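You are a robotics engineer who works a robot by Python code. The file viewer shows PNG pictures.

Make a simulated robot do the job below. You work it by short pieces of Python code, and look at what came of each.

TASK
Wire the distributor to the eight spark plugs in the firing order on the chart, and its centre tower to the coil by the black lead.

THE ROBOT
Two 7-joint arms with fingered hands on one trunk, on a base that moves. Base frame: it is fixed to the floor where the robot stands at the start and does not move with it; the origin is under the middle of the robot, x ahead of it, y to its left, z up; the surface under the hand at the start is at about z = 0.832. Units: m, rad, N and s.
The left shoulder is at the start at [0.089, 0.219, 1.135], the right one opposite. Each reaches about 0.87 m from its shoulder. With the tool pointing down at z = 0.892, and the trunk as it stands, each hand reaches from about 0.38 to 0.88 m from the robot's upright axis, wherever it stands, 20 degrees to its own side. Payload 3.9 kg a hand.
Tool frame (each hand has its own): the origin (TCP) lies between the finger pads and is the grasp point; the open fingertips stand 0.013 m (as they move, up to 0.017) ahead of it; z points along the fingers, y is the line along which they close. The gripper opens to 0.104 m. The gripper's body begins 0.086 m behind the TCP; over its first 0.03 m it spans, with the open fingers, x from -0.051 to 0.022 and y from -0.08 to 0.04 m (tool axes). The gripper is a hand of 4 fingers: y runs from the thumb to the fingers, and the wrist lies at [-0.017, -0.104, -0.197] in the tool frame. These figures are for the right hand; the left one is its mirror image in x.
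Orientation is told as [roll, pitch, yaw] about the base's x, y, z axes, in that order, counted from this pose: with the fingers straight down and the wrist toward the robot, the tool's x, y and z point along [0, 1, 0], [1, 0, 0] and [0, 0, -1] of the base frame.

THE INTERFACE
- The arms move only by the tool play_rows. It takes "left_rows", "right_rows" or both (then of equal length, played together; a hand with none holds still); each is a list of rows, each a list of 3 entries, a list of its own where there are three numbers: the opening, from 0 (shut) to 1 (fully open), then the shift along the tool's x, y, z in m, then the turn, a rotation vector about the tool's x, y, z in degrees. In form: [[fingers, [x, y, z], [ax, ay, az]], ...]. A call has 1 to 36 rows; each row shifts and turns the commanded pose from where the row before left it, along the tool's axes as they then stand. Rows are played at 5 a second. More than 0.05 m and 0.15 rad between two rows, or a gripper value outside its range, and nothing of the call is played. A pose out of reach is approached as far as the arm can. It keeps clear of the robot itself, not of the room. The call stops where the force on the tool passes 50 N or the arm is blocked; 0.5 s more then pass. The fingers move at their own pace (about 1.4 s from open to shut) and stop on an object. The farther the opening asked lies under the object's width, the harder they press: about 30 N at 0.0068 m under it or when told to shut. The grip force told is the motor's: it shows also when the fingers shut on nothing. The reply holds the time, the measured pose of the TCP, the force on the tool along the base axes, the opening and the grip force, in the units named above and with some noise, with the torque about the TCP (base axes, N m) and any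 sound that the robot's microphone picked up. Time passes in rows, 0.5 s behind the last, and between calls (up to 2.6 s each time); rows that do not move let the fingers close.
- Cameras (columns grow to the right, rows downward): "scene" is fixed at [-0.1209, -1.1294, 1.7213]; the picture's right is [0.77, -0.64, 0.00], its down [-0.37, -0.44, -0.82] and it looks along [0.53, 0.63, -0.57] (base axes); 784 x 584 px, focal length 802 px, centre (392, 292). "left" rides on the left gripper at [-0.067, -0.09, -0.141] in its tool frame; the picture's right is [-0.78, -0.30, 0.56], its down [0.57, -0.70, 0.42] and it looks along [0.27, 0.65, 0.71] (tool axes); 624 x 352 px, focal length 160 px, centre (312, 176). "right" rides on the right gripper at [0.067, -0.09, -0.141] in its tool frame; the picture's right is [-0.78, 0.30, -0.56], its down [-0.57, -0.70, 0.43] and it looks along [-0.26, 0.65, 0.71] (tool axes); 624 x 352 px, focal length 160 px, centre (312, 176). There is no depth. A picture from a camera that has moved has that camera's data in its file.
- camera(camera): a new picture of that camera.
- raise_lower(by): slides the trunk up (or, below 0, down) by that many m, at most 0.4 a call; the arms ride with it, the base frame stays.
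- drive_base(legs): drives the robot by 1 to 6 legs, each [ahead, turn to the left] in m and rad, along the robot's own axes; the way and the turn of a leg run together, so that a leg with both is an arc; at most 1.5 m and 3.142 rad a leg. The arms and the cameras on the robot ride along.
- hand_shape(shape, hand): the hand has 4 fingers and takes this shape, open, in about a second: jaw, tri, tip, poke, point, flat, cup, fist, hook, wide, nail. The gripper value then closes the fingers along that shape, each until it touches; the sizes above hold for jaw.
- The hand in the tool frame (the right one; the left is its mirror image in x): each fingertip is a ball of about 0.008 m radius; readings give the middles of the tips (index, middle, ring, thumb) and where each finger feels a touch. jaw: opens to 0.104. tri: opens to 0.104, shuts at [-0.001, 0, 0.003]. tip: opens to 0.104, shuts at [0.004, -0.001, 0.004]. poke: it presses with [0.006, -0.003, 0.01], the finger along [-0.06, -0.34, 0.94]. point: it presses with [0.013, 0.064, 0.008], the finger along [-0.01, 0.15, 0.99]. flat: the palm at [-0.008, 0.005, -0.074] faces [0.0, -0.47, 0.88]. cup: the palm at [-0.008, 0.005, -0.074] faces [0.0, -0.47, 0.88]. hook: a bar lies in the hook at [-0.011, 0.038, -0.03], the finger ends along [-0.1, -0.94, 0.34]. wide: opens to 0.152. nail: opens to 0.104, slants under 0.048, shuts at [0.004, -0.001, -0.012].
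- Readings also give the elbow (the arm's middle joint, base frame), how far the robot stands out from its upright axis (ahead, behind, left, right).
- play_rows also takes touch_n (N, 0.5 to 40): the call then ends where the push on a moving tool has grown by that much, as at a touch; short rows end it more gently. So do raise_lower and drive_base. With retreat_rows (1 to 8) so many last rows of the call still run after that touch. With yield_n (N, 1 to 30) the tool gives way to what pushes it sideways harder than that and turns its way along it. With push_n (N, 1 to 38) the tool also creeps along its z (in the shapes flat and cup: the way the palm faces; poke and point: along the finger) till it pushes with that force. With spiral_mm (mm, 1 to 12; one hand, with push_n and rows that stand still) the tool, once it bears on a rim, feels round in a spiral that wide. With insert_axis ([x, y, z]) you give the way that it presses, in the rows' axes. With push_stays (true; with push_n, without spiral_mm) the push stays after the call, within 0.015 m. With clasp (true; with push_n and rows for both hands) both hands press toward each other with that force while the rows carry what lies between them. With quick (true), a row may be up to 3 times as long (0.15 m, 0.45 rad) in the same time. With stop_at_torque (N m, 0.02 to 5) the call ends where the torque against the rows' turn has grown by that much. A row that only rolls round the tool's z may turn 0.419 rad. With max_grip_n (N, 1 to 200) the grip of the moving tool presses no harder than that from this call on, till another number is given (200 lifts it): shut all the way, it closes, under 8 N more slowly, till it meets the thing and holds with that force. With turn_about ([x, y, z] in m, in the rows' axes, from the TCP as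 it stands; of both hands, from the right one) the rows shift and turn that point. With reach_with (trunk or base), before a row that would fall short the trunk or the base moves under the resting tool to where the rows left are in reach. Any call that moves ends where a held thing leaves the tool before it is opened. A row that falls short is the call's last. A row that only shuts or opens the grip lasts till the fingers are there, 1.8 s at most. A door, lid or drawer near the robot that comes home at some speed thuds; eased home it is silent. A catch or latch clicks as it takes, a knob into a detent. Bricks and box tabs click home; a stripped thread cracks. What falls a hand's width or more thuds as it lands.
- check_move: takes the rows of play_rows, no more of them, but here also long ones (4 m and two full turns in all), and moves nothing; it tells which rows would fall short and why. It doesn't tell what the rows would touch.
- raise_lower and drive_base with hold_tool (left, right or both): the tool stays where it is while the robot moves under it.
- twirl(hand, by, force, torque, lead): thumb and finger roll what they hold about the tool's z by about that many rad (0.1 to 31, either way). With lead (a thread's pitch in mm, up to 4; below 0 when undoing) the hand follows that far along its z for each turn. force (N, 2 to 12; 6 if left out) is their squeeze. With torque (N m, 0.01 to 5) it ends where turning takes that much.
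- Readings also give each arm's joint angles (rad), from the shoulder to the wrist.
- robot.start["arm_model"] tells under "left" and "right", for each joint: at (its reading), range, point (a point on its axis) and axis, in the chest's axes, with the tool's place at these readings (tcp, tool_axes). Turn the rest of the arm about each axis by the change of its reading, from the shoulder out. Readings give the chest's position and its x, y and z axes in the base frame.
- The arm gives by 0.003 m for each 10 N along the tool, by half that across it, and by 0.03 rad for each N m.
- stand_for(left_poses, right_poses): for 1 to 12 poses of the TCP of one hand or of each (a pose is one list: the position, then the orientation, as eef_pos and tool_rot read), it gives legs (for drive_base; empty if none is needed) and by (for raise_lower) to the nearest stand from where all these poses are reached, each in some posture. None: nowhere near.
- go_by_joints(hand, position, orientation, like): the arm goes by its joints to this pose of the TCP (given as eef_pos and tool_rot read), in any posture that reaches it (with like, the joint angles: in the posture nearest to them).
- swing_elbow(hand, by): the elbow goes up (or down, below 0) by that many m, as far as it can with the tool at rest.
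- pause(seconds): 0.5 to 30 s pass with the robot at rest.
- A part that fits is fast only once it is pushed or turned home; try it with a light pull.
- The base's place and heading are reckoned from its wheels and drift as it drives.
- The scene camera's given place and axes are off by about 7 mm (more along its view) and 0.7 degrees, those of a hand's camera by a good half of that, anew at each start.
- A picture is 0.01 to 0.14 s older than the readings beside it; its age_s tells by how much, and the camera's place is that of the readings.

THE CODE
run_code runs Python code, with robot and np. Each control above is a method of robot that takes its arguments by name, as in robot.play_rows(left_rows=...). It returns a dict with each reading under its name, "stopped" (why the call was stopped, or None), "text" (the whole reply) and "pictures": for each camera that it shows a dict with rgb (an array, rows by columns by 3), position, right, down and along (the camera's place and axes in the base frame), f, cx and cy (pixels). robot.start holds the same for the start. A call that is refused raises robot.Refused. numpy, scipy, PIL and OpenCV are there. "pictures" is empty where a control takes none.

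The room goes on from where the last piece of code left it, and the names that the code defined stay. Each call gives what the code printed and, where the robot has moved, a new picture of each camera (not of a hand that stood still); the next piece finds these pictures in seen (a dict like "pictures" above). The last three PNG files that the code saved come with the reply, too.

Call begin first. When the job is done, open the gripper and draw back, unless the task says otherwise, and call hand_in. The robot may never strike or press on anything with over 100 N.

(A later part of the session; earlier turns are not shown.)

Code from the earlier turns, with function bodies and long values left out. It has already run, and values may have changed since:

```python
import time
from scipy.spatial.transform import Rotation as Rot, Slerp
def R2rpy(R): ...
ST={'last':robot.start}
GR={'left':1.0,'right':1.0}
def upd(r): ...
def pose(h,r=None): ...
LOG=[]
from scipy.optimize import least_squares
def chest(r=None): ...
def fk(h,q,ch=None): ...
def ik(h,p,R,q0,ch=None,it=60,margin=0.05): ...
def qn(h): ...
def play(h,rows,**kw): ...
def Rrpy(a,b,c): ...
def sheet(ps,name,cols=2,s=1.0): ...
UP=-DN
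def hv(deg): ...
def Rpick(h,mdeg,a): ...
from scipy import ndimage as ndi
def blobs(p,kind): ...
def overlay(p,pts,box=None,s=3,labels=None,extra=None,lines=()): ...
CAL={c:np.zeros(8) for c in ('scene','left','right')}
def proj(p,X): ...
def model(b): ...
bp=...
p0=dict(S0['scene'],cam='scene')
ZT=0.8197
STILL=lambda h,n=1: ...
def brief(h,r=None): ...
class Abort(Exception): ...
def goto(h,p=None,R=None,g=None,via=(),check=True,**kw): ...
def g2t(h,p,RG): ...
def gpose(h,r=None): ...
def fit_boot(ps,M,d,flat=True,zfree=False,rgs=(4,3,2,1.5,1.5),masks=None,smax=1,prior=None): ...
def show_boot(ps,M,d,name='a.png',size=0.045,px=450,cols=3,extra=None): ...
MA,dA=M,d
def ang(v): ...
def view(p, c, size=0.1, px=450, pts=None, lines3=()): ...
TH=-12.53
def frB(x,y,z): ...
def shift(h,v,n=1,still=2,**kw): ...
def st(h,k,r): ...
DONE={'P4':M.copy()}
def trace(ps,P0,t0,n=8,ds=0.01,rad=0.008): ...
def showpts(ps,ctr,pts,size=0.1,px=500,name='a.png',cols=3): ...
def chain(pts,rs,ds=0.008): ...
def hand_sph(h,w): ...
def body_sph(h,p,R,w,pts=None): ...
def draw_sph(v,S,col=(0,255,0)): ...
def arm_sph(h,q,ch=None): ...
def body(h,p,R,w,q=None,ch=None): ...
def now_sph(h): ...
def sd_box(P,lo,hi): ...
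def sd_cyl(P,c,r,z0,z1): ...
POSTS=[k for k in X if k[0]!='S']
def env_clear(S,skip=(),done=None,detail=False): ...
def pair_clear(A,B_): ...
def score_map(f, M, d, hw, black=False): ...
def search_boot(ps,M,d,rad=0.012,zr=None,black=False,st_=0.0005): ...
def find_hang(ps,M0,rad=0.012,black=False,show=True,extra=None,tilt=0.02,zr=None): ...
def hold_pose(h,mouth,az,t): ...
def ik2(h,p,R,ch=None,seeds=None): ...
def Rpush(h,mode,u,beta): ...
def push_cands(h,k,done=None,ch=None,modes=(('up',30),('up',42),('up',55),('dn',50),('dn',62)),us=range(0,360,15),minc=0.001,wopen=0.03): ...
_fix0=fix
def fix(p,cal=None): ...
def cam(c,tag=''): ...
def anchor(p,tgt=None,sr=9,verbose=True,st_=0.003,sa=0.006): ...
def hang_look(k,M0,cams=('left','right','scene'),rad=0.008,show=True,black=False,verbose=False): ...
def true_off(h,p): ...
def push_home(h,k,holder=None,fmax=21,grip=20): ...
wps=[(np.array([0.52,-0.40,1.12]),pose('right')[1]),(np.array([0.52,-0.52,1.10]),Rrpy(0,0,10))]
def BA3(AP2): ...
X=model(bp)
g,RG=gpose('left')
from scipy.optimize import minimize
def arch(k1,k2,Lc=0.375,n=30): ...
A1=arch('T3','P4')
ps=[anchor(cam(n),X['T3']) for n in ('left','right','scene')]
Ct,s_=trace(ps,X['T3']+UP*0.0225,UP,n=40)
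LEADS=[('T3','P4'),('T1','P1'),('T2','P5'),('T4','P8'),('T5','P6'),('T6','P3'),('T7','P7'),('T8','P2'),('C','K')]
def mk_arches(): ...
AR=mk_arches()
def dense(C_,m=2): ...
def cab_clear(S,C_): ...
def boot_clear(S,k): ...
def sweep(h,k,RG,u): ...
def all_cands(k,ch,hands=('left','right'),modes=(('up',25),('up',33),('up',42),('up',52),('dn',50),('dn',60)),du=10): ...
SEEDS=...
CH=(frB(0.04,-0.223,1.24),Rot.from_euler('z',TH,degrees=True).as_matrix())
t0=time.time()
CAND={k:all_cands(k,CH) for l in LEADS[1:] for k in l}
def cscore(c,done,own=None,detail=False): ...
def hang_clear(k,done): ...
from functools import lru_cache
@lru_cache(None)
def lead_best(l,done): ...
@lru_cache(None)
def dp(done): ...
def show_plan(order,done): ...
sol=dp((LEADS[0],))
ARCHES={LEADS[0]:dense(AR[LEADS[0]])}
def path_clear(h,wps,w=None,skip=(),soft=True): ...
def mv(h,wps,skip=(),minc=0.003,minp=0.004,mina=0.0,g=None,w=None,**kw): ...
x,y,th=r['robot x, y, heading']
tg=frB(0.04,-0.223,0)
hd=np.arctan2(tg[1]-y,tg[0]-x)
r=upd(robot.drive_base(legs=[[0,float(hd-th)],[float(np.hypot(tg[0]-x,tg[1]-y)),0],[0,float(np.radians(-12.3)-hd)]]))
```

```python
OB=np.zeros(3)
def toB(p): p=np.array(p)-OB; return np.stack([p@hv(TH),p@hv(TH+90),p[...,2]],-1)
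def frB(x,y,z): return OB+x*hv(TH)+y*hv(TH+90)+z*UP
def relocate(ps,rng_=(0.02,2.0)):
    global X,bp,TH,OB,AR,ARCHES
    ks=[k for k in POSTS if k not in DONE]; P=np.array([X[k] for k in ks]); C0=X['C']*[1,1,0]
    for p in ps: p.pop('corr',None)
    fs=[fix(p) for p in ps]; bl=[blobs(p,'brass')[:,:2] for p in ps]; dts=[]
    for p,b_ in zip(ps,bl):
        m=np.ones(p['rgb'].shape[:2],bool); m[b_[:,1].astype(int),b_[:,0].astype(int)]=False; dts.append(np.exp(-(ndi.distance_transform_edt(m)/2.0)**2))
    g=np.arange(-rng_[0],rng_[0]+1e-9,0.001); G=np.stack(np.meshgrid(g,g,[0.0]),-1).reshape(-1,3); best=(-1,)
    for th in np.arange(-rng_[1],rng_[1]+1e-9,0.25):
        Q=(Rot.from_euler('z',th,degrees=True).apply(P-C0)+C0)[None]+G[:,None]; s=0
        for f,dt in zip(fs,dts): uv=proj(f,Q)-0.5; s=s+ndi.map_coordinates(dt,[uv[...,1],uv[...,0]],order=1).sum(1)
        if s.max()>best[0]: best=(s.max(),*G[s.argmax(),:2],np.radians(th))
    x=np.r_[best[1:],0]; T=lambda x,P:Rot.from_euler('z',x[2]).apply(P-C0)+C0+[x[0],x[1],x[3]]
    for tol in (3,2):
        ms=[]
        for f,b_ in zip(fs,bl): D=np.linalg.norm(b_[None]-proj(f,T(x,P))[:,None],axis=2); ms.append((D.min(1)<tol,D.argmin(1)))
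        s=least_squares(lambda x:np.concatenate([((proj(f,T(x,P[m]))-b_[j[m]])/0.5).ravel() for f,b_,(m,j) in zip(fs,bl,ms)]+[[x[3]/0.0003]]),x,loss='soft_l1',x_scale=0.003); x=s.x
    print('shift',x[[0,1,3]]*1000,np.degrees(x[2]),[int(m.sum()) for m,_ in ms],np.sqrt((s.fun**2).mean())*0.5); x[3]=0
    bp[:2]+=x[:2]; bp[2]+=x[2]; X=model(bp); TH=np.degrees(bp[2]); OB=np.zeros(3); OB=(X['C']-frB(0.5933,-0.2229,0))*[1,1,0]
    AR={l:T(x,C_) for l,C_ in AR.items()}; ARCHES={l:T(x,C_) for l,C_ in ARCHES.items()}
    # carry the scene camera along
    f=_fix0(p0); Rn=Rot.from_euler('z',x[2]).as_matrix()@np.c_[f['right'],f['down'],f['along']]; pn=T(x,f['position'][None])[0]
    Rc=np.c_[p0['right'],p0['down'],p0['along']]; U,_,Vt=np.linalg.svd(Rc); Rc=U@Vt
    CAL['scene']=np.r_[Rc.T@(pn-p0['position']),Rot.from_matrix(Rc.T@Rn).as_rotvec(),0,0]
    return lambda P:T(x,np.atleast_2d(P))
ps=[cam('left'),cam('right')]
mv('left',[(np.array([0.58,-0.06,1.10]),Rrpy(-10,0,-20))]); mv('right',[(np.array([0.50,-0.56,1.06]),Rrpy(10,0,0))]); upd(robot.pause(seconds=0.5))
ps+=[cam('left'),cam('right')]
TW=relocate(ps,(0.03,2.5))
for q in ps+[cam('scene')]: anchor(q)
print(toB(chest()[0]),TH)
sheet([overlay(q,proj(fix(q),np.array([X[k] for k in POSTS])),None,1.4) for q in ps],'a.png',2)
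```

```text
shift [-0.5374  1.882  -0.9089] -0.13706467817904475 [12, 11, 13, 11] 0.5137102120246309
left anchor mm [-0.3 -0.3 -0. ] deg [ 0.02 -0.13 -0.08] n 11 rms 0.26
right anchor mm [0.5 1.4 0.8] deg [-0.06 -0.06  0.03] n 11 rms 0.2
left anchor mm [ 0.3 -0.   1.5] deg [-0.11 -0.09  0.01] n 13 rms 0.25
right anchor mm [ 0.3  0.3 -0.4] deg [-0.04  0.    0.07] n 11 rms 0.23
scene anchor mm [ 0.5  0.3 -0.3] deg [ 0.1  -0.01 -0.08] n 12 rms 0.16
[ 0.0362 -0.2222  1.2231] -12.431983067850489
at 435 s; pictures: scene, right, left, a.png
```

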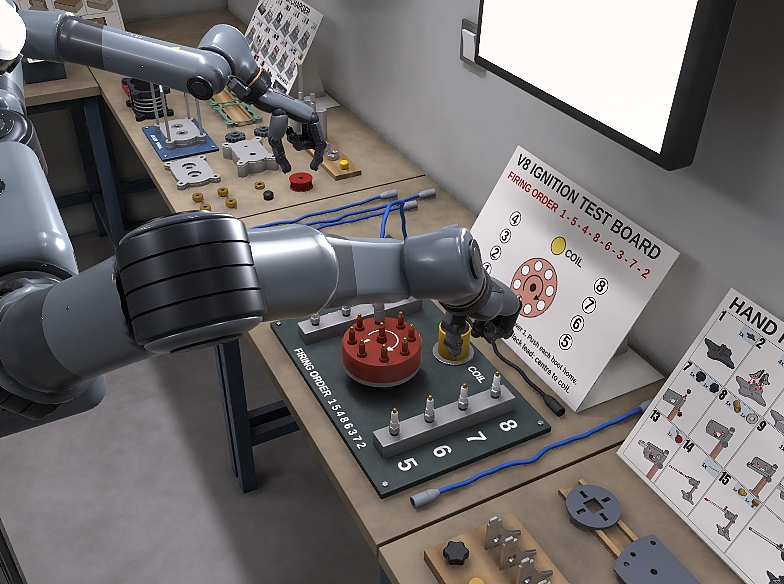

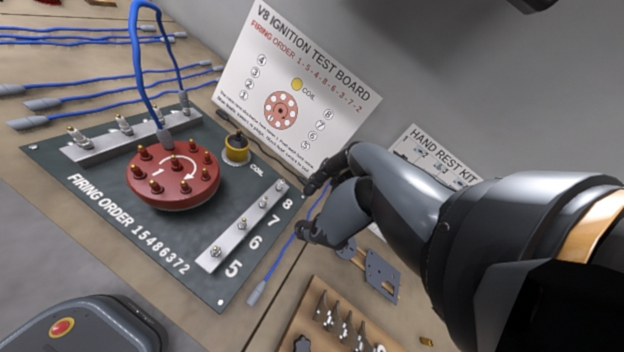

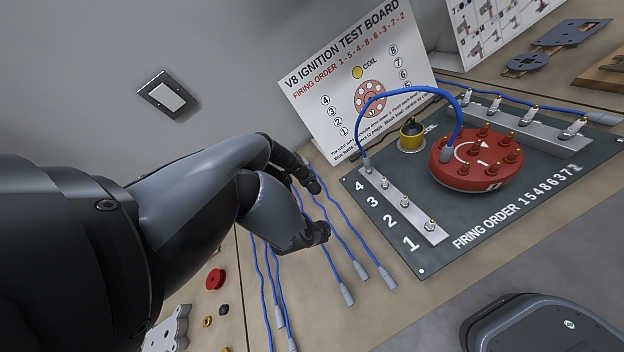

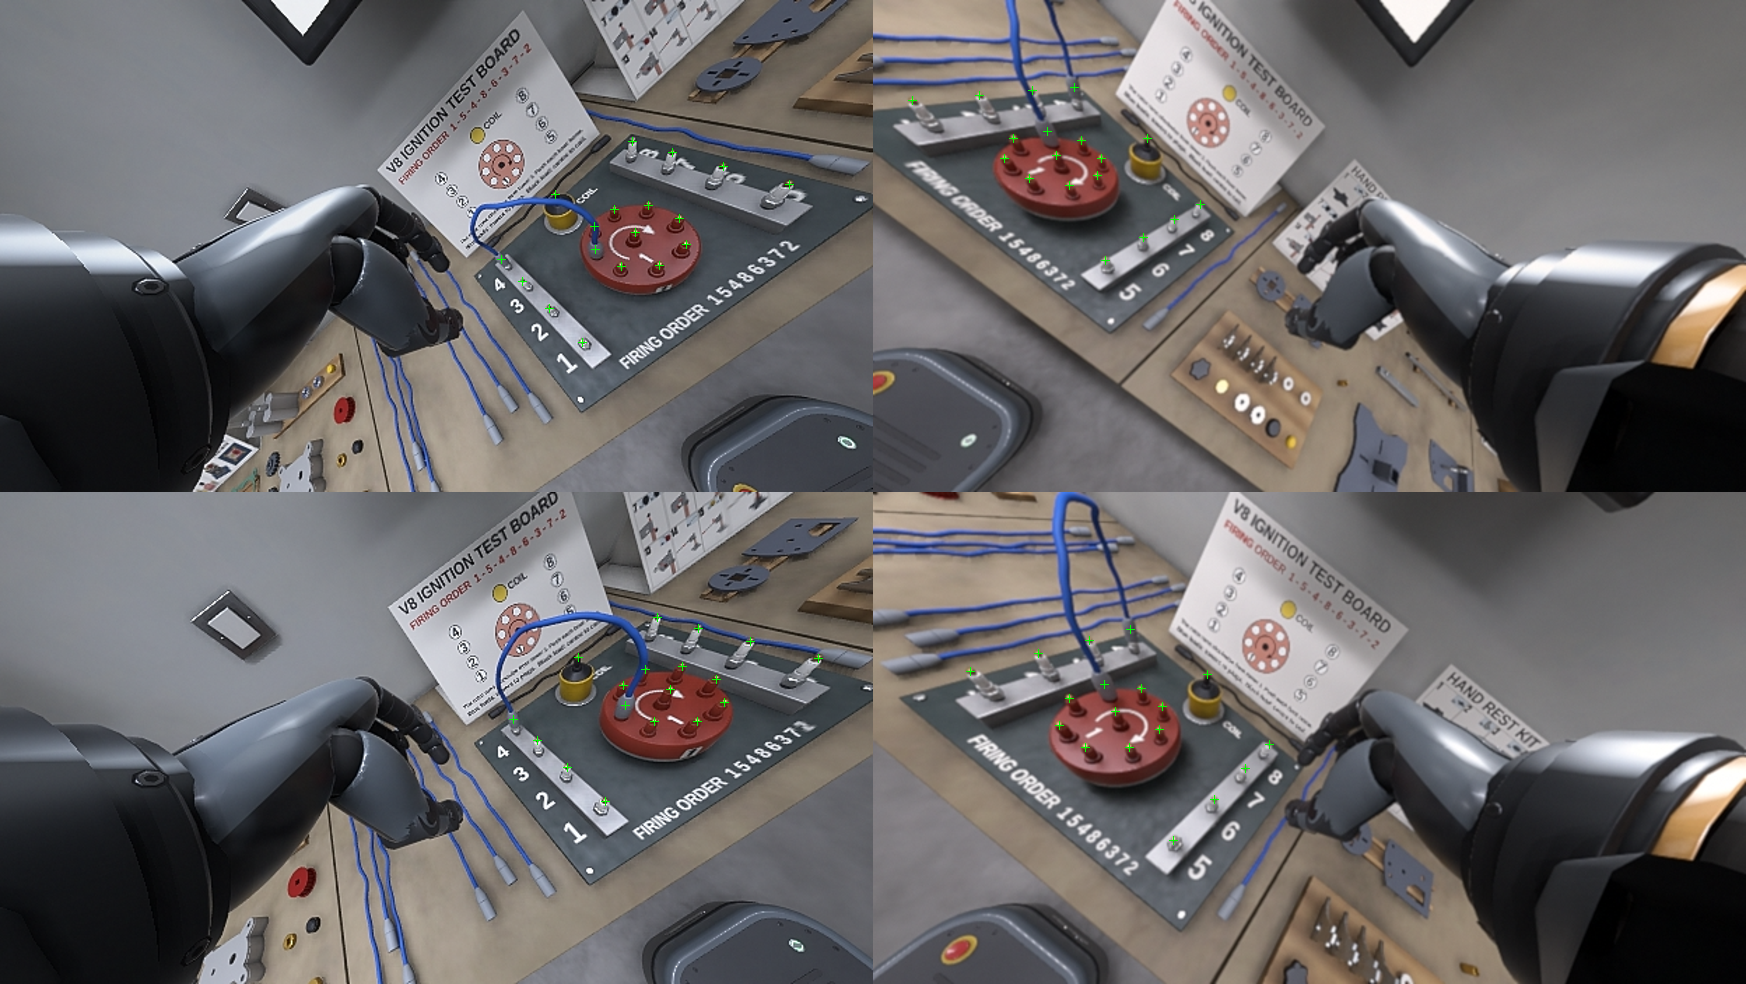

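```python
mv('left',[(frB(0.60,0.18,1.0),Rrpy(0,0,-12))]); upd(robot.pause(seconds=0.5))
pl=anchor(cam('left')); pr=anchor(cam('right')); pl0=ps[2]
MA2,dA2=fit_boot([pl,pl0],TW(MA)[0]*[1,1,0]+[0,0,0.829],dA,zfree=True); print(MA2,toB(MA2),ang(dA2))
CA,s_=trace([pl,pl0,pr],MA2+dA2*0.042,dA2,n=20,rad=0.005); print(toB(CA)[::2],s_)
showpts([pl,pl0,pr],CA[10],CA,0.15,550);
```

```text
left no anchor 2
right anchor mm [ 0.2  0.1 -0.5] deg [-0.01  0.04  0.01] n 11 rms 0.36
[ 0.4898 -0.0539  0.83  ] [0.4913 0.051  0.83  ] -11.49480530867088
[[0.5333 0.0517 0.83  ]
 [0.5529 0.0514 0.8271]
 [0.5726 0.0515 0.824 ]
 [0.5924 0.0508 0.8218]
 [0.6123 0.0509 0.8219]
 [0.6321 0.0523 0.8222]
 [0.6519 0.0538 0.8221]
 [0.6717 0.0514 0.822 ]
 [0.6915 0.0509 0.8225]
 [0.7113 0.0496 0.8222]
 [0.7308 0.0532 0.8227]] [0.91, 0.9, 0.9, 0.91, 0.9, 0.9, 0.87, 0.9, 0.88, 0.88, 0.87, 0.84, 0.78, 0.84, 0.85, 0.92, 0.89, 0.81, 0.84, 0.83]
at 437 s; pictures: scene, left, a.png
```

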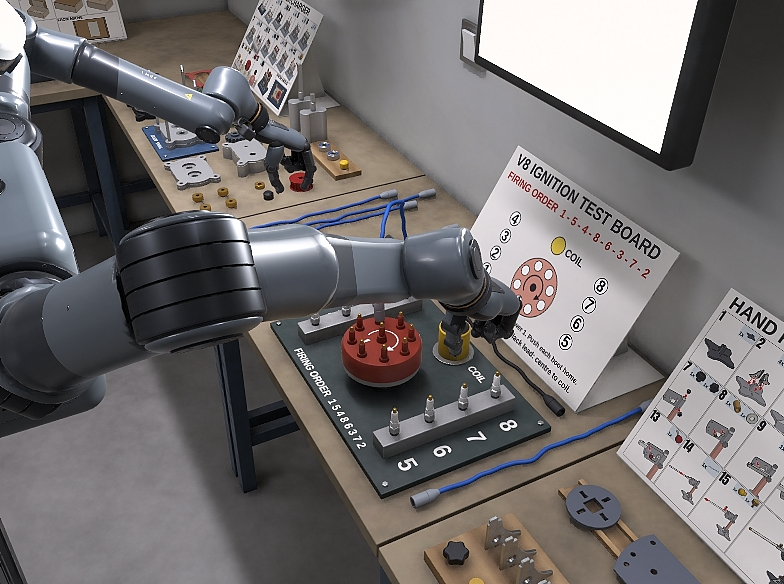

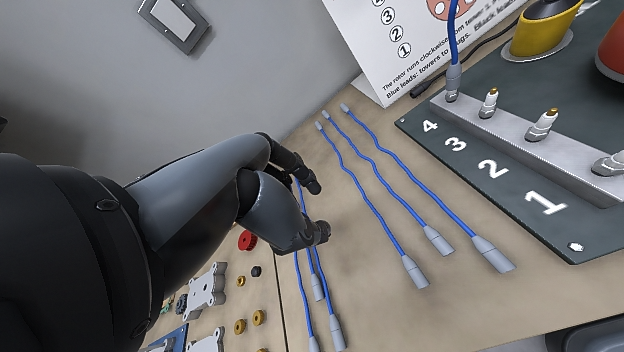

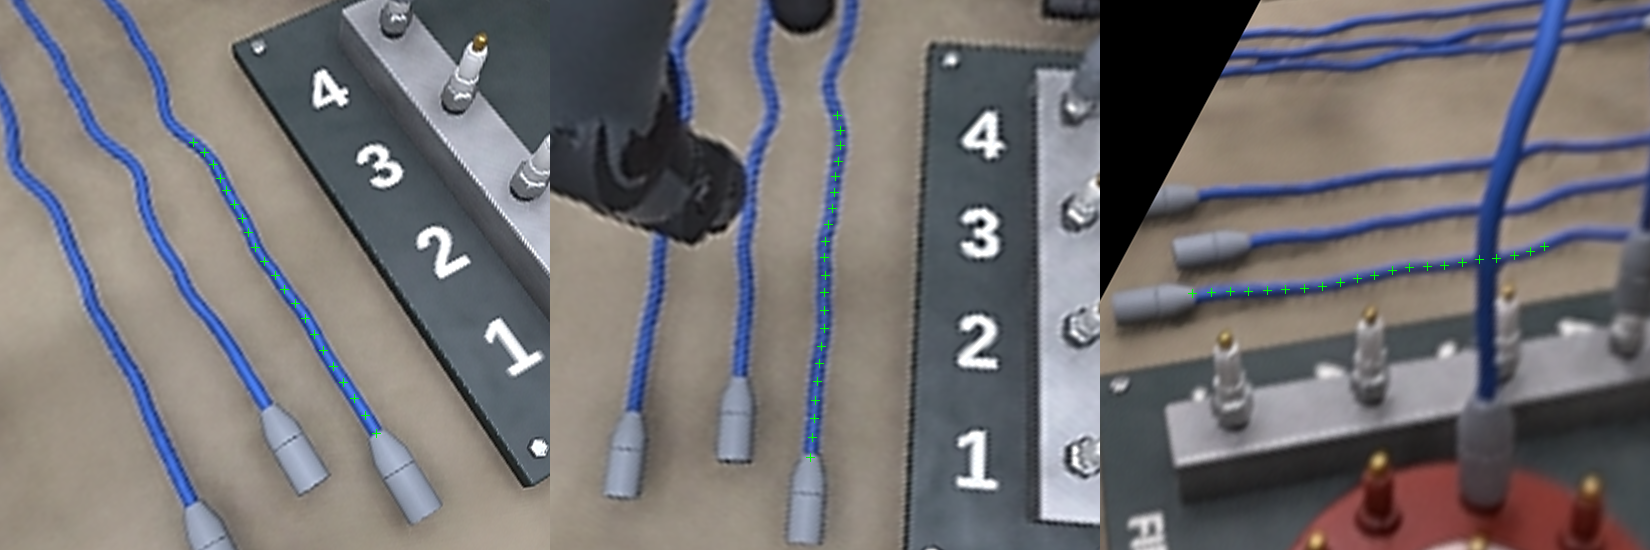

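```python
def pick_cable(h,P,az,t=0,lift=0.03,grip=14,g0=0.2,zt=None):
    RG=Rpick(h,az,-t); pg=np.array(P,float); on_table=zt is None
    if on_table: pg[2]=ZT+0.0105
    mv(h,[g2t(h,pg+UP*0.12,RG),g2t(h,pg+UP*0.016,RG)],g=g0,exact=True)
    if on_table: r=goto(h,*g2t(h,pg-UP*0.007,RG),step=0.002,touch_n=3.5,quiet=True)
    else: r=goto(h,*g2t(h,pg,RG),step=0.004,exact=True,quiet=True)
    print('pinch height',gpose(h)[0][2]-ZT)
    GR[h]=0.0; r=play(h,STILL(h,4),max_grip_n=grip); print(r[h+'_grip_width'],r.get(h+'_touch'),r[h+'_fingertips'][0],r[h+'_fingertips'][3],r.get(h+'_mean force'))
    shift(h,UP*lift,max(2,int(lift/0.005)),3)
    a=cam(h); o=cam('left' if h=='right' else 'right'); c=cam('scene'); g=gpose(h)[0]
    sheet([view(a,g,0.08),view(o,g,0.12),view(c,g,0.12)],'a.png',3)
pick_cable('left',CA[12],ang(CA[10]-CA[14]))
```

```text
left p=[0.6498, -0.0854, 0.8329] rpy=[  0.1   0.1 -90. ] F=[1.4, 0.2, 0.4] w=0.0209 gf=0.1 q=[1.14, 1.02, -1.44, 1.15, 2.31, -0.93, -1.36] STOP:stopped in row 12 (left hand): the force on the tool changed by as much as was asked; the commanded pose now l {'left_touch': [None, None, None, [-0.0041, -0.0229, 0.0131]]}
pinch height 0.009693614020247932
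0.0001 None [-0.007, 0.0055, 0.0047] [0.0, -0.0087, 0.0049] [0.02, 0.27, 2.07]
at 452 s; pictures: scene, left, a.png
```

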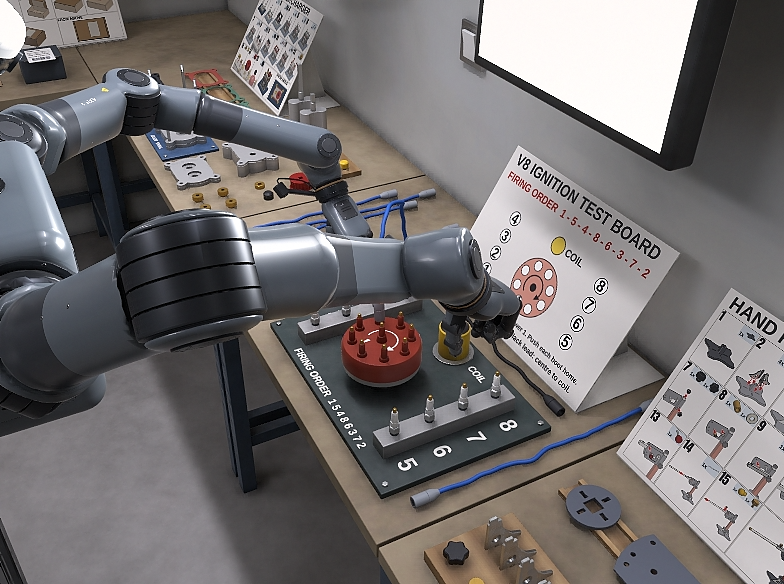

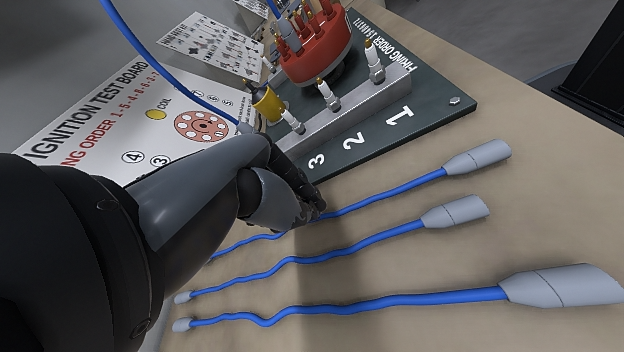

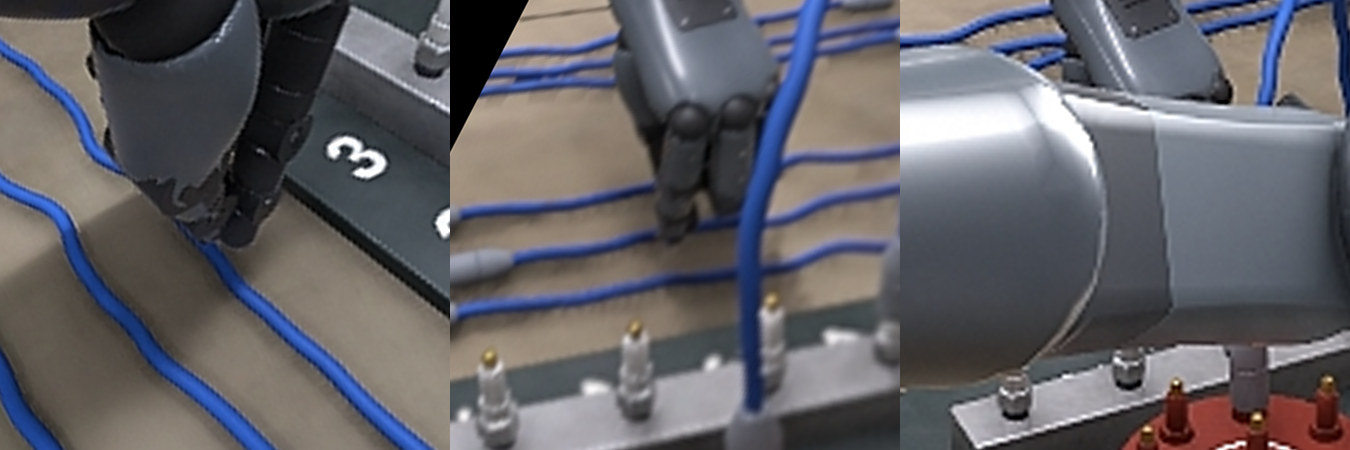

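```python
GR['left']=0.3; play('left',STILL('left',1))
p,R=pose('left'); mv('left',[(p+hv(TH+90)*0.02+UP*0.08,R),(frB(0.72,0.24,1.03),R)],minc=0.002)
azA=ang(-dA2); PA_=MA2+dA2*0.055
RG=Rpick('right',azA,-15)
wps=[(frB(0.46,-0.30,1.10),Rrpy(0,0,25)),g2t('right',PA_+UP*0.20+hv(azA)*0.02,RG)]
print(path_clear('right',wps+[g2t('right',PA_+UP*0.015,RG)]))
mv('right',wps,mina=0.01)
pick_cable('right',PA_,azA,t=15,lift=0.04,grip=12,g0=0.2)
```

```text
left hand would fall short: row 2 (row 2: the arm is stretched; short by 0.059 m and 0.0 rad; no clear posture reaches the last pose from here; it does with the base 0.2 m ahead and 0.0 to the left; it does with the tool turned by [0.367, -0.367, 0.0] rad about the base axes; with reach_with the robot looks for a place from which the rows are in reach)
Traceback (most recent call last):
  File "code71", line 3, in <module>
    p,R=pose('left'); mv('left',[(p+hv(TH+90)*0.02+UP*0.08,R),(frB(0.72,0.24,1.03),R)],minc=0.002)
                      ~~^^^^^^^^^^^^^^^^^^^^^^^^^^^^^^^^^^^^^^^^^^^^^^^^^^^^^^^^^^^^^^^^^^^^^^^^^^
  File "code67", line 20, in mv
    kw.setdefault('quiet',True); r=goto(h,*wps[-1],via=wps[:-1],g=g,**kw)
                                   ~~~~^^^^^^^^^^^^^^^^^^^^^^^^^^^^^^^^^^
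  File "code16", line 8, in goto
    if 'every row' not in t: print(t.split('\n')[0]); raise Abort('reach')
                                                      ^^^^^^^^^^^^^^^^^^^^
Abort: reach
at 455 s; pictures: scene, left
```

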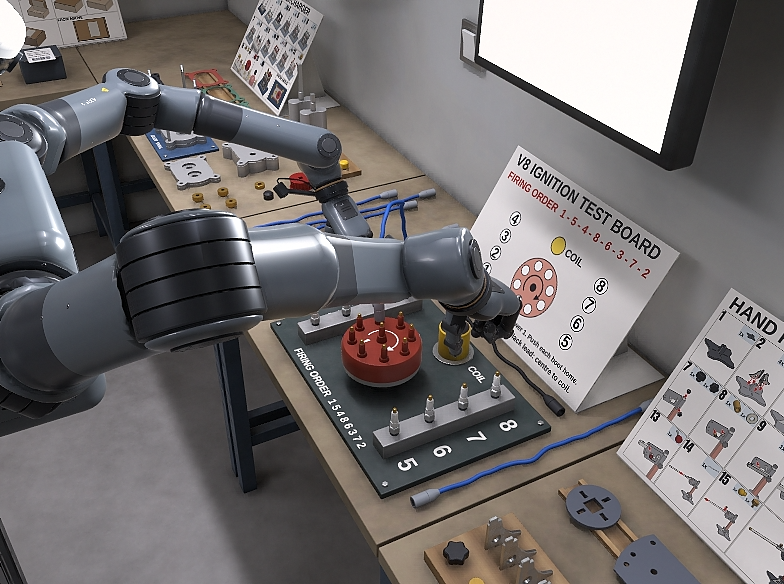

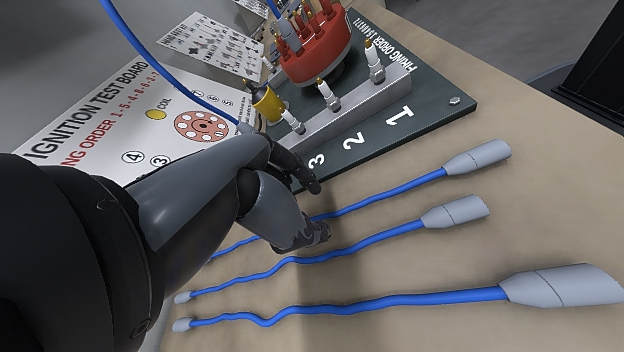

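```python
h='left'; RG=Rpick(h,ang(CA[10]-CA[14]),0); pg=CA[12].copy(); pg[2]=ZT+0.0105
goto(h,*g2t(h,pg+UP*0.004,RG),g=0.17,exact=True,step=0.008,quiet=True)
r=upd(robot.play_rows(left_rows=STILL(h,8),push_n=6)); print(gpose(h)[0][2]-ZT,r.get('left_mean force'),r.get('left_touch'))
GR[h]=0.0
r=upd(robot.play_rows(left_rows=STILL(h,6),push_n=6,max_grip_n=14)); print(gpose(h)[0][2]-ZT,r.get('left_mean force'),r.get('left_touch'),r['left_fingertips'])
shift(h,UP*0.03,6,3)
a=cam(h); o=cam('right'); g=gpose(h)[0]; sheet([view(a,g,0.08),view(o,g,0.12)],'a.png',2)
```

```text
0.009593614020247943 [-0.69, 0.03, 4.69] [[-0.0137, 0.0158, 0.0125], None, None, [-0.0038, -0.0206, 0.0141]]
0.013101606998931037 [0.33, -2.17, 6.8] None [[-0.0074, 0.0048, 0.0044], [0.0116, -0.0026, -0.051], [0.0298, -0.0068, -0.0583], [-0.0007, -0.0057, 0.0024]]
at 465 s; pictures: scene, left, a.png
```

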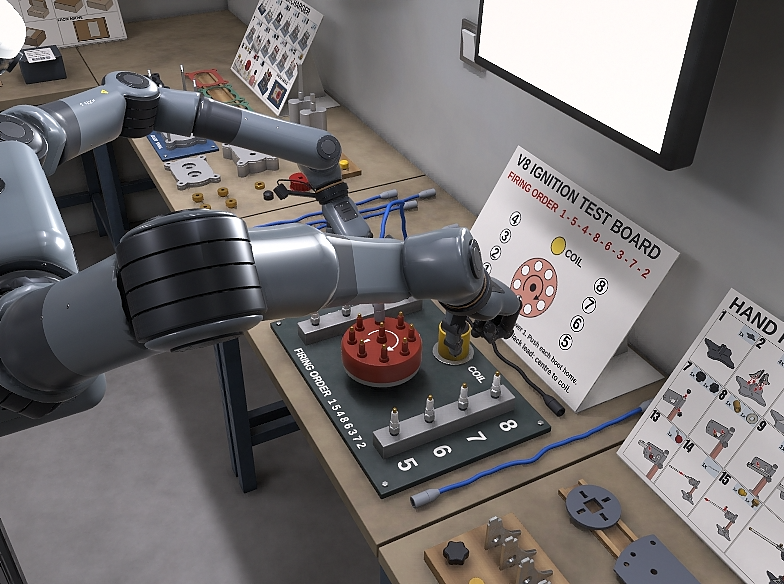

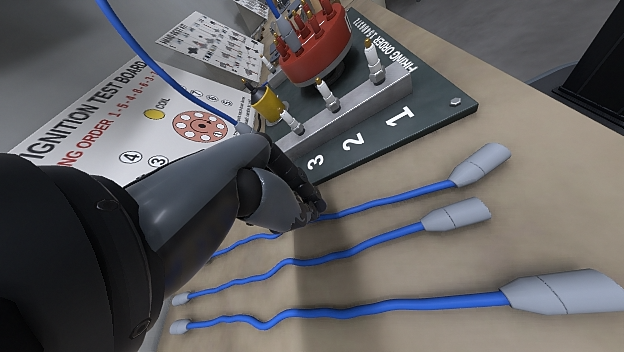

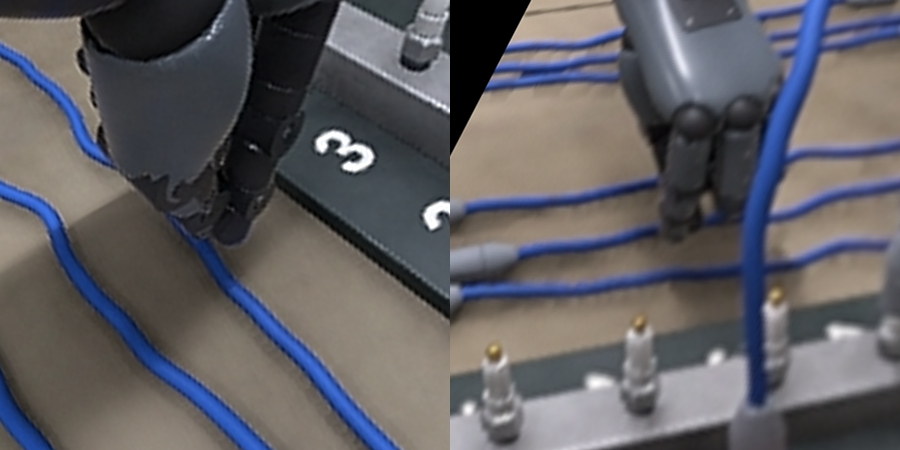

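```python
GR['left']=0.3; play('left',STILL('left',1))
a0=cam('left')
p,R=pose('left'); mv('left',[(p+hv(TH+90)*0.02+UP*0.08,R),(frB(0.64,0.22,1.00),Rrpy(-10,0,-25))],minc=0.002); upd(robot.pause(seconds=0.5))
a1=cam('left'); a2=anchor(cam('right'))
def table_boot(ps,M0,az0,rad=0.012,black=False,daz=range(-30,31,10)):
    best=None
    for da in daz:
        d=hv(az0+180+da); M=np.array([M0[0],M0[1],0.8295])+(hv(az0+180)-d)*0.02
        M,s1,s2=search_boot(ps,M,d,rad,0.0,black,0.001)
        if best is None or sum(s1)>best[0]: best=(sum(s1),M,d,s1)
    M,d=fit_boot([p for p,s in zip(ps,best[3]) if s>0.5],best[1],best[2],rgs=(2,1.5,1.5)); print('boot',toB(M),ang(-d),best[3]); return M,d
MA2,dA2=table_boot([a0,a1,a2],MA2,168)
CA,s_=trace([a0,a1,a2],MA2+dA2*0.042,dA2,n=6,rad=0.006); print(toB(CA),s_)
sheet(show_boot([a0,a1,a2],MA2,dA2,None,size=0.06,extra=CA),'a.png',3)
```

```text
right anchor mm [ 0.5  0.3 -0.1] deg [-0.06 -0.    0.11] n 12 rms 0.2
boot [0.4943 0.0507 0.8295] -172.24035739996327 [1.28, 1.34, 1.17]
[[0.5337 0.0652 0.8295]
 [0.5435 0.0644 0.8303]
 [0.5533 0.0627 0.8292]
 [0.5628 0.0612 0.8268]
 [0.5725 0.0603 0.8249]
 [0.5823 0.0591 0.8235]
 [0.592  0.0574 0.8225]] [0.87, 0.93, 0.89, 0.92, 0.9, 0.89]
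at 471 s; pictures: scene, left, a.png
```

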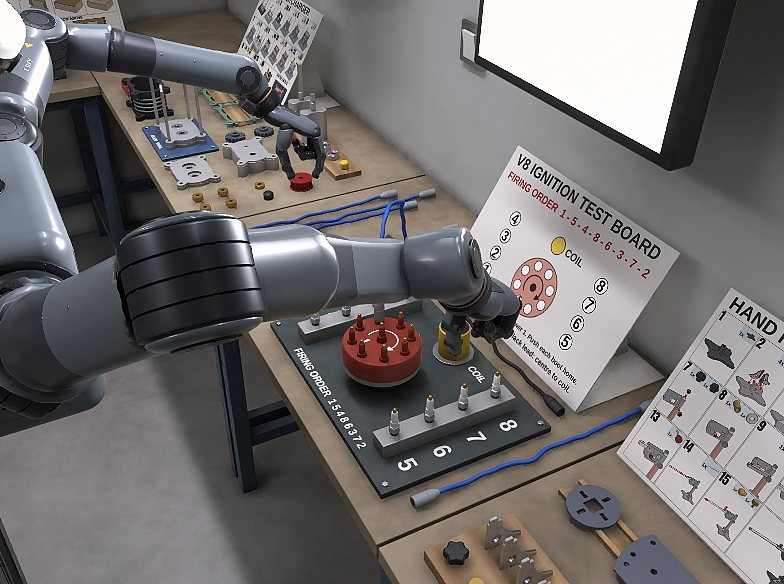

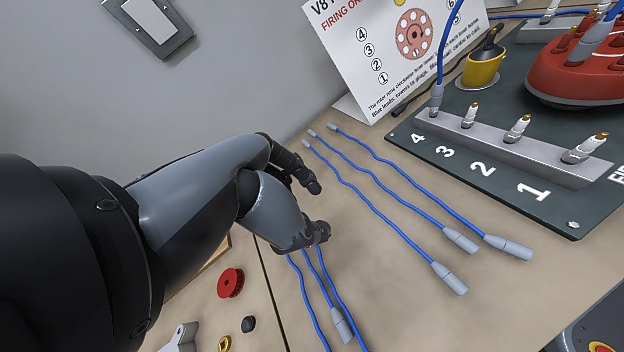

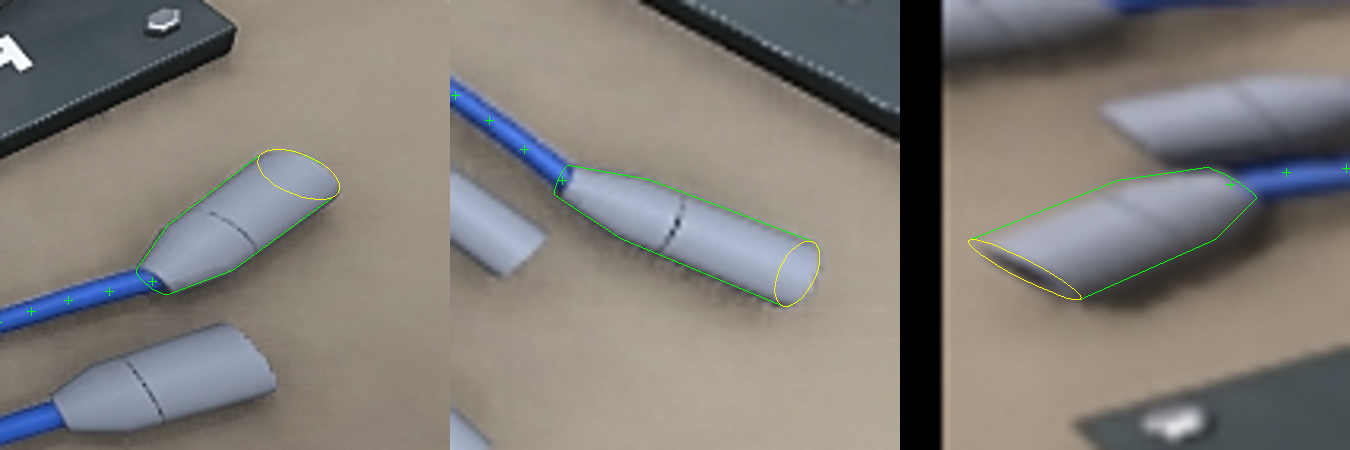

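```python
MC,dC=table_boot([a0,a1,a2],frB(0.504,0.137,0.83),170)
CC,s_=trace([a0,a1,a2],MC+dC*0.042,dC,n=4,rad=0.005); print(toB(CC),s_)
p,R=pose('left'); mv('left',[(frB(0.64,0.33,1.02),Rrpy(-20,0,-20))])
azC=ang(CC[0]-CC[3]); PC_=CC[1]+(CC[2]-CC[1])*0.3
RG=Rpick('right',azC,-15)
wps=[(frB(0.46,-0.30,1.10),Rrpy(0,0,25)),g2t('right',PC_+UP*0.20+hv(azC)*0.02,RG)]
print(path_clear('right',wps+[g2t('right',PC_+UP*0.015,RG)]))
mv('right',wps,mina=0.01)
pick_cable('right',PC_,azC,t=15,lift=0.04,grip=12,g0=0.2)
```

```text
boot [0.5055 0.1426 0.8295] 168.40529203689357 [1.06, 1.34, 0.61]
[[0.5475 0.1433 0.8295]
 [0.5573 0.1429 0.828 ]
 [0.5672 0.1429 0.8266]
 [0.577  0.1429 0.8253]
 [0.5869 0.1432 0.824 ]] [0.91, 0.91, 0.92, 0.91]
(0.0128, 'table', 0.1342, -0.42, 0.1003, 'T3')
right hand would fall short: row 2 (row 2: joint 1, 2 at its end (1 is at the shoulder); short by 0.365 m and 0.576 rad; another posture of the arm reaches the last pose; with reach_with the robot looks for a place from which the rows are in reach)
Traceback (most recent call last):
  File "code74", line 9, in <module>
    mv('right',wps,mina=0.01)
    ~~^^^^^^^^^^^^^^^^^^^^^^^
  File "code67", line 20, in mv
    kw.setdefault('quiet',True); r=goto(h,*wps[-1],via=wps[:-1],g=g,**kw)
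                                   ~~~~^^^^^^^^^^^^^^^^^^^^^^^^^^^^^^^^^^
  File "code16", line 8, in goto
    if 'every row' not in t: print(t.split('\n')[0]); raise Abort('reach')
                                                      ^^^^^^^^^^^^^^^^^^^^
Abort: reach
at 472 s; pictures: scene, left
```

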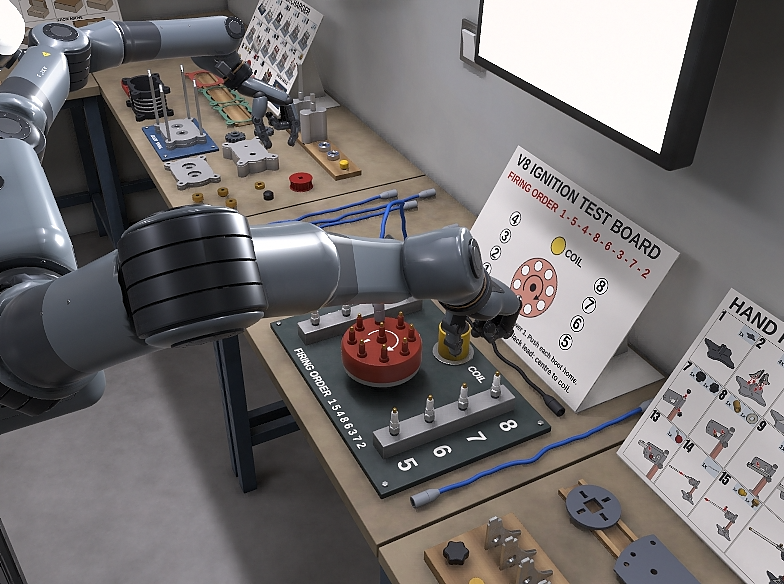

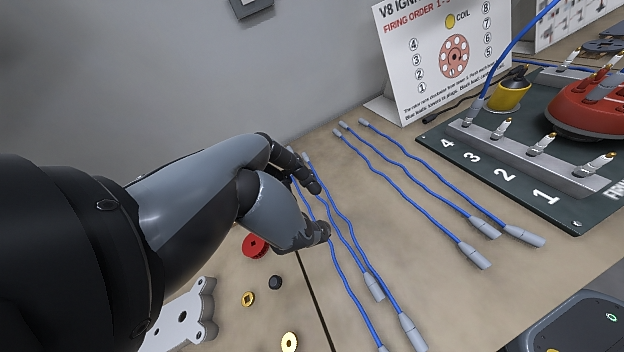

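```python
brief('right'); print(ST['last']['right_elbow'],toB(ST['last']['right_elbow'])); brief('left')
for t in (0,15,30):
    for dz in (0.2,0.0):
        mg,q=ik2('right',*g2t('right',PC_+UP*dz,Rpick('right',azC,-t)),None,SEEDS['right']); print(t,dz,round(mg,2),q,toB(fk('right',q)[2][[3,5]]).round(2).tolist())
mg,q=ik2('right',*pose('right'),None,SEEDS['right']); print(mg,q,toB(fk('right',q)[2][3]))
```

```text
right p=[0.5003, -0.5612, 1.0585] rpy=[9.8 0.1 0. ] F=[0.2, -0.04, 0.09] w=0.0331 gf=0.0 q=[-0.78, 2.41, 0.63, 2.04, 1.69, -0.39, 0.82] 
[0.0846, -0.6735, 1.3956] [ 0.2289 -0.6413  1.3956]
left p=[0.6913, 0.1876, 1.0206] rpy=[-20.2   0.1 -20. ] F=[-0.31, 0.25, 0.0] w=0.0304 gf=0.0 q=[1.23, 1.5, -1.44, 0.98, 2.5, -1.0, -0.54] 
0 0.2 0.08 [ 1.7201 -0.3166 -1.1448  0.545   1.5671 -0.9356 -0.178 ] [[0.34, -0.24, 1.24], [0.55, 0.04, 1.23]]
0 0.0 -0.05 [ 1.4491 -0.3514 -1.6377  0.5276  1.6832 -0.5218 -0.1385] [[0.34, -0.26, 1.16], [0.54, 0.0, 1.04]]
15 0.2 0.27 [ 1.6286 -0.1323 -1.3222  1.0074  1.1504 -0.828   0.2028] [[0.38, -0.29, 1.22], [0.5, 0.04, 1.22]]
15 0.0 -0.03 [ 1.3025 -0.3514 -1.5832  0.6049  1.0139 -0.4994  0.1705] [[0.33, -0.27, 1.13], [0.51, 0.01, 1.02]]
30 0.2 0.31 [ 1.5823 -0.0898 -1.4267  1.1738  0.7333 -0.829   0.449 ] [[0.38, -0.3, 1.21], [0.46, 0.04, 1.2]]
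30 0.0 -0.0 [ 1.323  -0.3514 -1.8716  0.6856  0.4931 -0.4385  0.766 ] [[0.33, -0.27, 1.13], [0.45, 0.03, 1.0]]
0.3845630272505929 [ 0.5768  1.2956 -0.4741  2.1287  1.1774 -1.1363  0.7327] [ 0.2337 -0.7065  1.1783]
at 472 s; pictures: none, as the robot has not moved
```

```python
r=upd(robot.swing_elbow(hand='right',by=-0.25)); brief('right'); print(toB(r['right_elbow']))
MB,dB=table_boot([a0,a1,a2],frB(0.526,0.089,0.83),168)
CB,s_=trace([a0,a1],MB+dB*0.042,dB,n=4,rad=0.005); print(toB(CB),s_)
PB_=CB[1]+(CB[2]-CB[1])*0.3; azB=ang(CB[0]-CB[3]); c0,Rc0=chest()
for dzt in (0,-0.06):
  for t in (15,30):
    for daz in (0,-15):
        mg,q=ik2('right',*g2t('right',PB_,Rpick('right',azB+daz,-t)),(c0+UP*dzt,Rc0),SEEDS['right']); print(dzt,t,daz,round(mg,2),q,env_clear(arm_sph('right',q,(c0+UP*dzt,Rc0))),cab_clear(arm_sph('right',q,(c0+UP*dzt,Rc0)),ARCHES[LEADS[0]]))
```

```text
right p=[0.5006, -0.5616, 1.0591] rpy=[ 9.7  0.1 -0.1] F=[-0.1, 1.5, -0.8] w=0.0331 gf=0.1 q=[-1.12, 2.28, 1.03, 2.02, 1.55, -0.56, 0.82] {'right hand out of reach, approached as far as the arm can': 'row 1'}
[ 0.2231 -0.6723  1.3517]
boot [0.5274 0.0894 0.8295] 169.82918030395155 [1.3, 1.34, 1.14]
[[0.5693 0.0911 0.8295]
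 [0.5792 0.0915 0.8296]
 [0.589  0.0922 0.8296]
 [0.5989 0.0929 0.8295]
 [0.6087 0.0935 0.8293]] [0.93, 0.92, 0.92, 0.92]
0 15 0 0.22 [ 1.2799 -0.1837 -1.5266  0.8162  1.0774 -0.5152 -0.0045] (np.float64(0.07788047587638222), 'P1') 0.12904048185196387
0 15 -15 0.19 [ 1.2352 -0.2137 -1.5373  0.8197  0.7136 -0.624   0.4848] (np.float64(0.08910654683891364), 'P1') 0.15286364916943118
0 30 0 0.28 [ 1.1557 -0.1212 -1.582   0.9461  0.3734 -0.499   0.4326] (np.float64(0.06848625796196178), 'P1') 0.14958935040315705
0 30 -15 0.18 [ 1.1607 -0.2198 -1.6079  0.8571  0.2518 -0.6976  0.7269] (np.float64(0.09568400703394225), 'P1') 0.17125579159602766
-0.06 15 0 0.33 [ 1.3475 -0.0733 -1.4461  1.0152  1.0391 -0.635   0.0698] (np.float64(0.07788254097311716), 'P1') 0.1248327512205118
-0.06 15 -15 0.29 [ 1.3185 -0.1093 -1.4616  1.0197  0.7461 -0.7529  0.4968] (np.float64(0.08891261702507464), 'P1') 0.14004754610992262
-0.06 30 0 0.38 [ 1.2562 -0.0263 -1.5253  1.1432  0.4725 -0.6204  0.4012] (np.float64(0.0689940672342926), 'P1') 0.14047917167316226
-0.06 30 -15 0.28 [ 1.2686 -0.1201 -1.5466  1.0689  0.3534 -0.8232  0.6855] (np.float64(0.09359919251375418), 'P1') 0.15841552676971624
at 473 s; pictures: scene
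```

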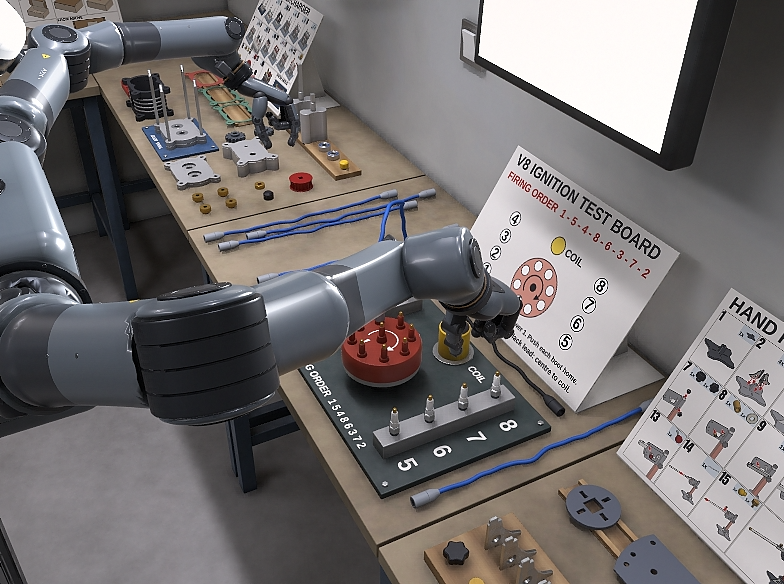

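```python
def jpath_clear(h,q1):
    q0=qn(h); worst=(1,''); wp=1; ac=1; oth=now_sph('left' if h=='right' else 'right'); ps=[]
    for t in np.linspace(0,1,25):
        q=q0+(q1-q0)*t; p,R,_,_=fk(h,q); S=body(h,p,R,0.035,q); worst=min(worst,env_clear(S)); wp=min(wp,pair_clear(S,oth)); ac=min([ac]+[cab_clear(S,C_) for C_ in ARCHES.values()]); ps.append(p)
    return round(float(worst[0]),3),worst[1],round(float(wp),3),round(float(ac),3),toB(np.array(ps))[::6].round(2).tolist()
def jgo(h,p,R,seed=None,minc=0.04):
    mg,q=ik2(h,np.array(p),R,None,seed or SEEDS[h]); pc=jpath_clear(h,q); print(round(mg,2),q,pc)
    if mg<0.05 or min(pc[0],pc[2],pc[3])<minc: raise Abort('joint path')
    upd(robot.go_by_joints(hand=h,position=[float(x) for x in p],orientation=[float(x) for x in R2rpy(R)],like=[float(x) for x in q])); brief(h)
jgo('right',frB(0.54,-0.46,1.10),Rrpy(0,0,20),[np.array([0.6,1.2,-0.5,2.0,1.2,-1.1,0.5])])
```

```text
0.19 [ 0.3547  1.5698 -0.1429  2.3188  1.5124 -1.0875  0.3413] (0.15, 'P7', 0.31, 0.245, [[0.61, -0.44, 1.06], [0.59, -0.52, 1.1], [0.57, -0.55, 1.11], [0.55, -0.53, 1.1], [0.54, -0.46, 1.1]])
right p=[0.4272, -0.5629, 1.0989] rpy=[-0.1  0.1 19.9] F=[-0.4, -0.1, -0.2] w=0.0331 gf=0.0 q=[0.35, 1.57, -0.14, 2.32, 1.51, -1.09, 0.34]
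at 476 s; pictures: scene, right
```

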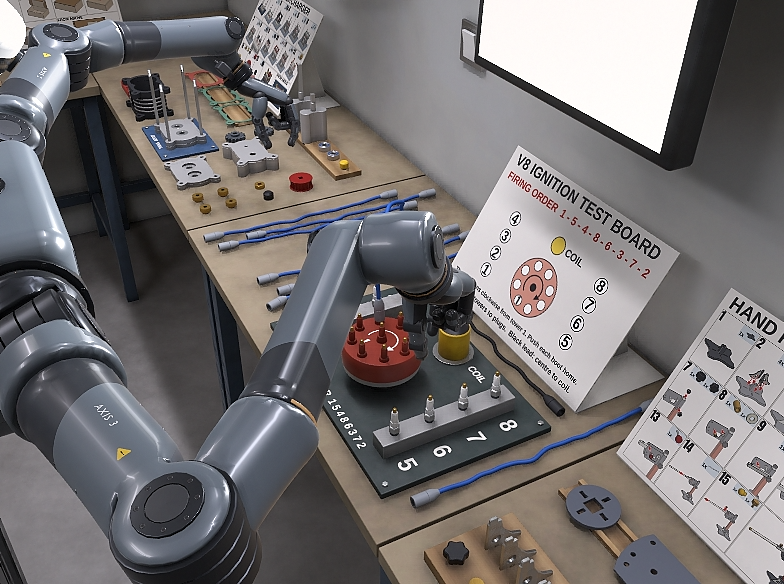

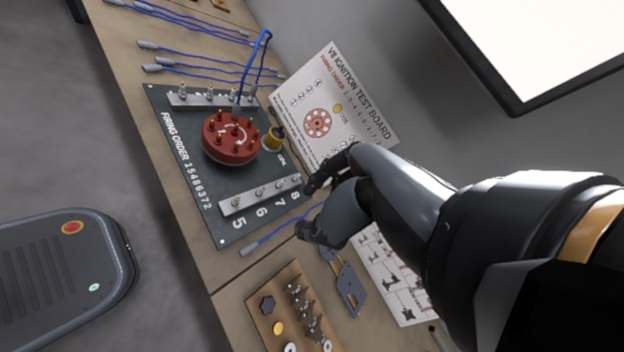

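```python
PB_=MB+dB*0.055; azB=ang(-dB)
RG=Rpick('right',azB,-15)
wps=[(frB(0.50,-0.22,1.12),Rrpy(0,0,45)),g2t('right',PB_+UP*0.20+hv(azB)*0.02,RG)]
print(path_clear('right',wps+[g2t('right',PB_+UP*0.015,RG)]))
mv('right',wps,mina=0.01); brief('right')
pick_cable('right',PB_,azB,t=15,lift=0.04,grip=12,g0=0.16)
```

```text
(0.0147, 'table', 0.1825, 0.12, 0.0891, 'T3')
right p=[0.5722, -0.0309, 1.0365] rpy=[-14.5  -3.7  66.5] F=[0.25, 0.11, 0.02] w=0.0331 gf=0.1 q=[1.43, 0.04, -1.18, 1.3, 1.0, -0.97, 0.13] 
right p=[0.5904, -0.0335, 0.8339] rpy=[-14.8  -3.1  66.6] F=[-0.5, 0.2, 0.0] w=0.0162 gf=0.0 q=[1.38, -0.18, -1.69, 0.83, 1.16, -0.44, 0.14] STOP:stopped in row 11 (right hand): the force on the tool changed by as much as was asked; the commanded pose now  {'right_touch': [[0.0125, 0.0162, 0.0132], None, None, None]}
pinch height 0.009758494794827488
0.0001 [[0.0116, 0.011, 0.0139], None, None, None] [0.008, 0.0081, 0.0061] [0.0, -0.0103, 0.0044] [-0.16, 0.43, 2.11]
at 492 s; pictures: scene, right, a.png
```

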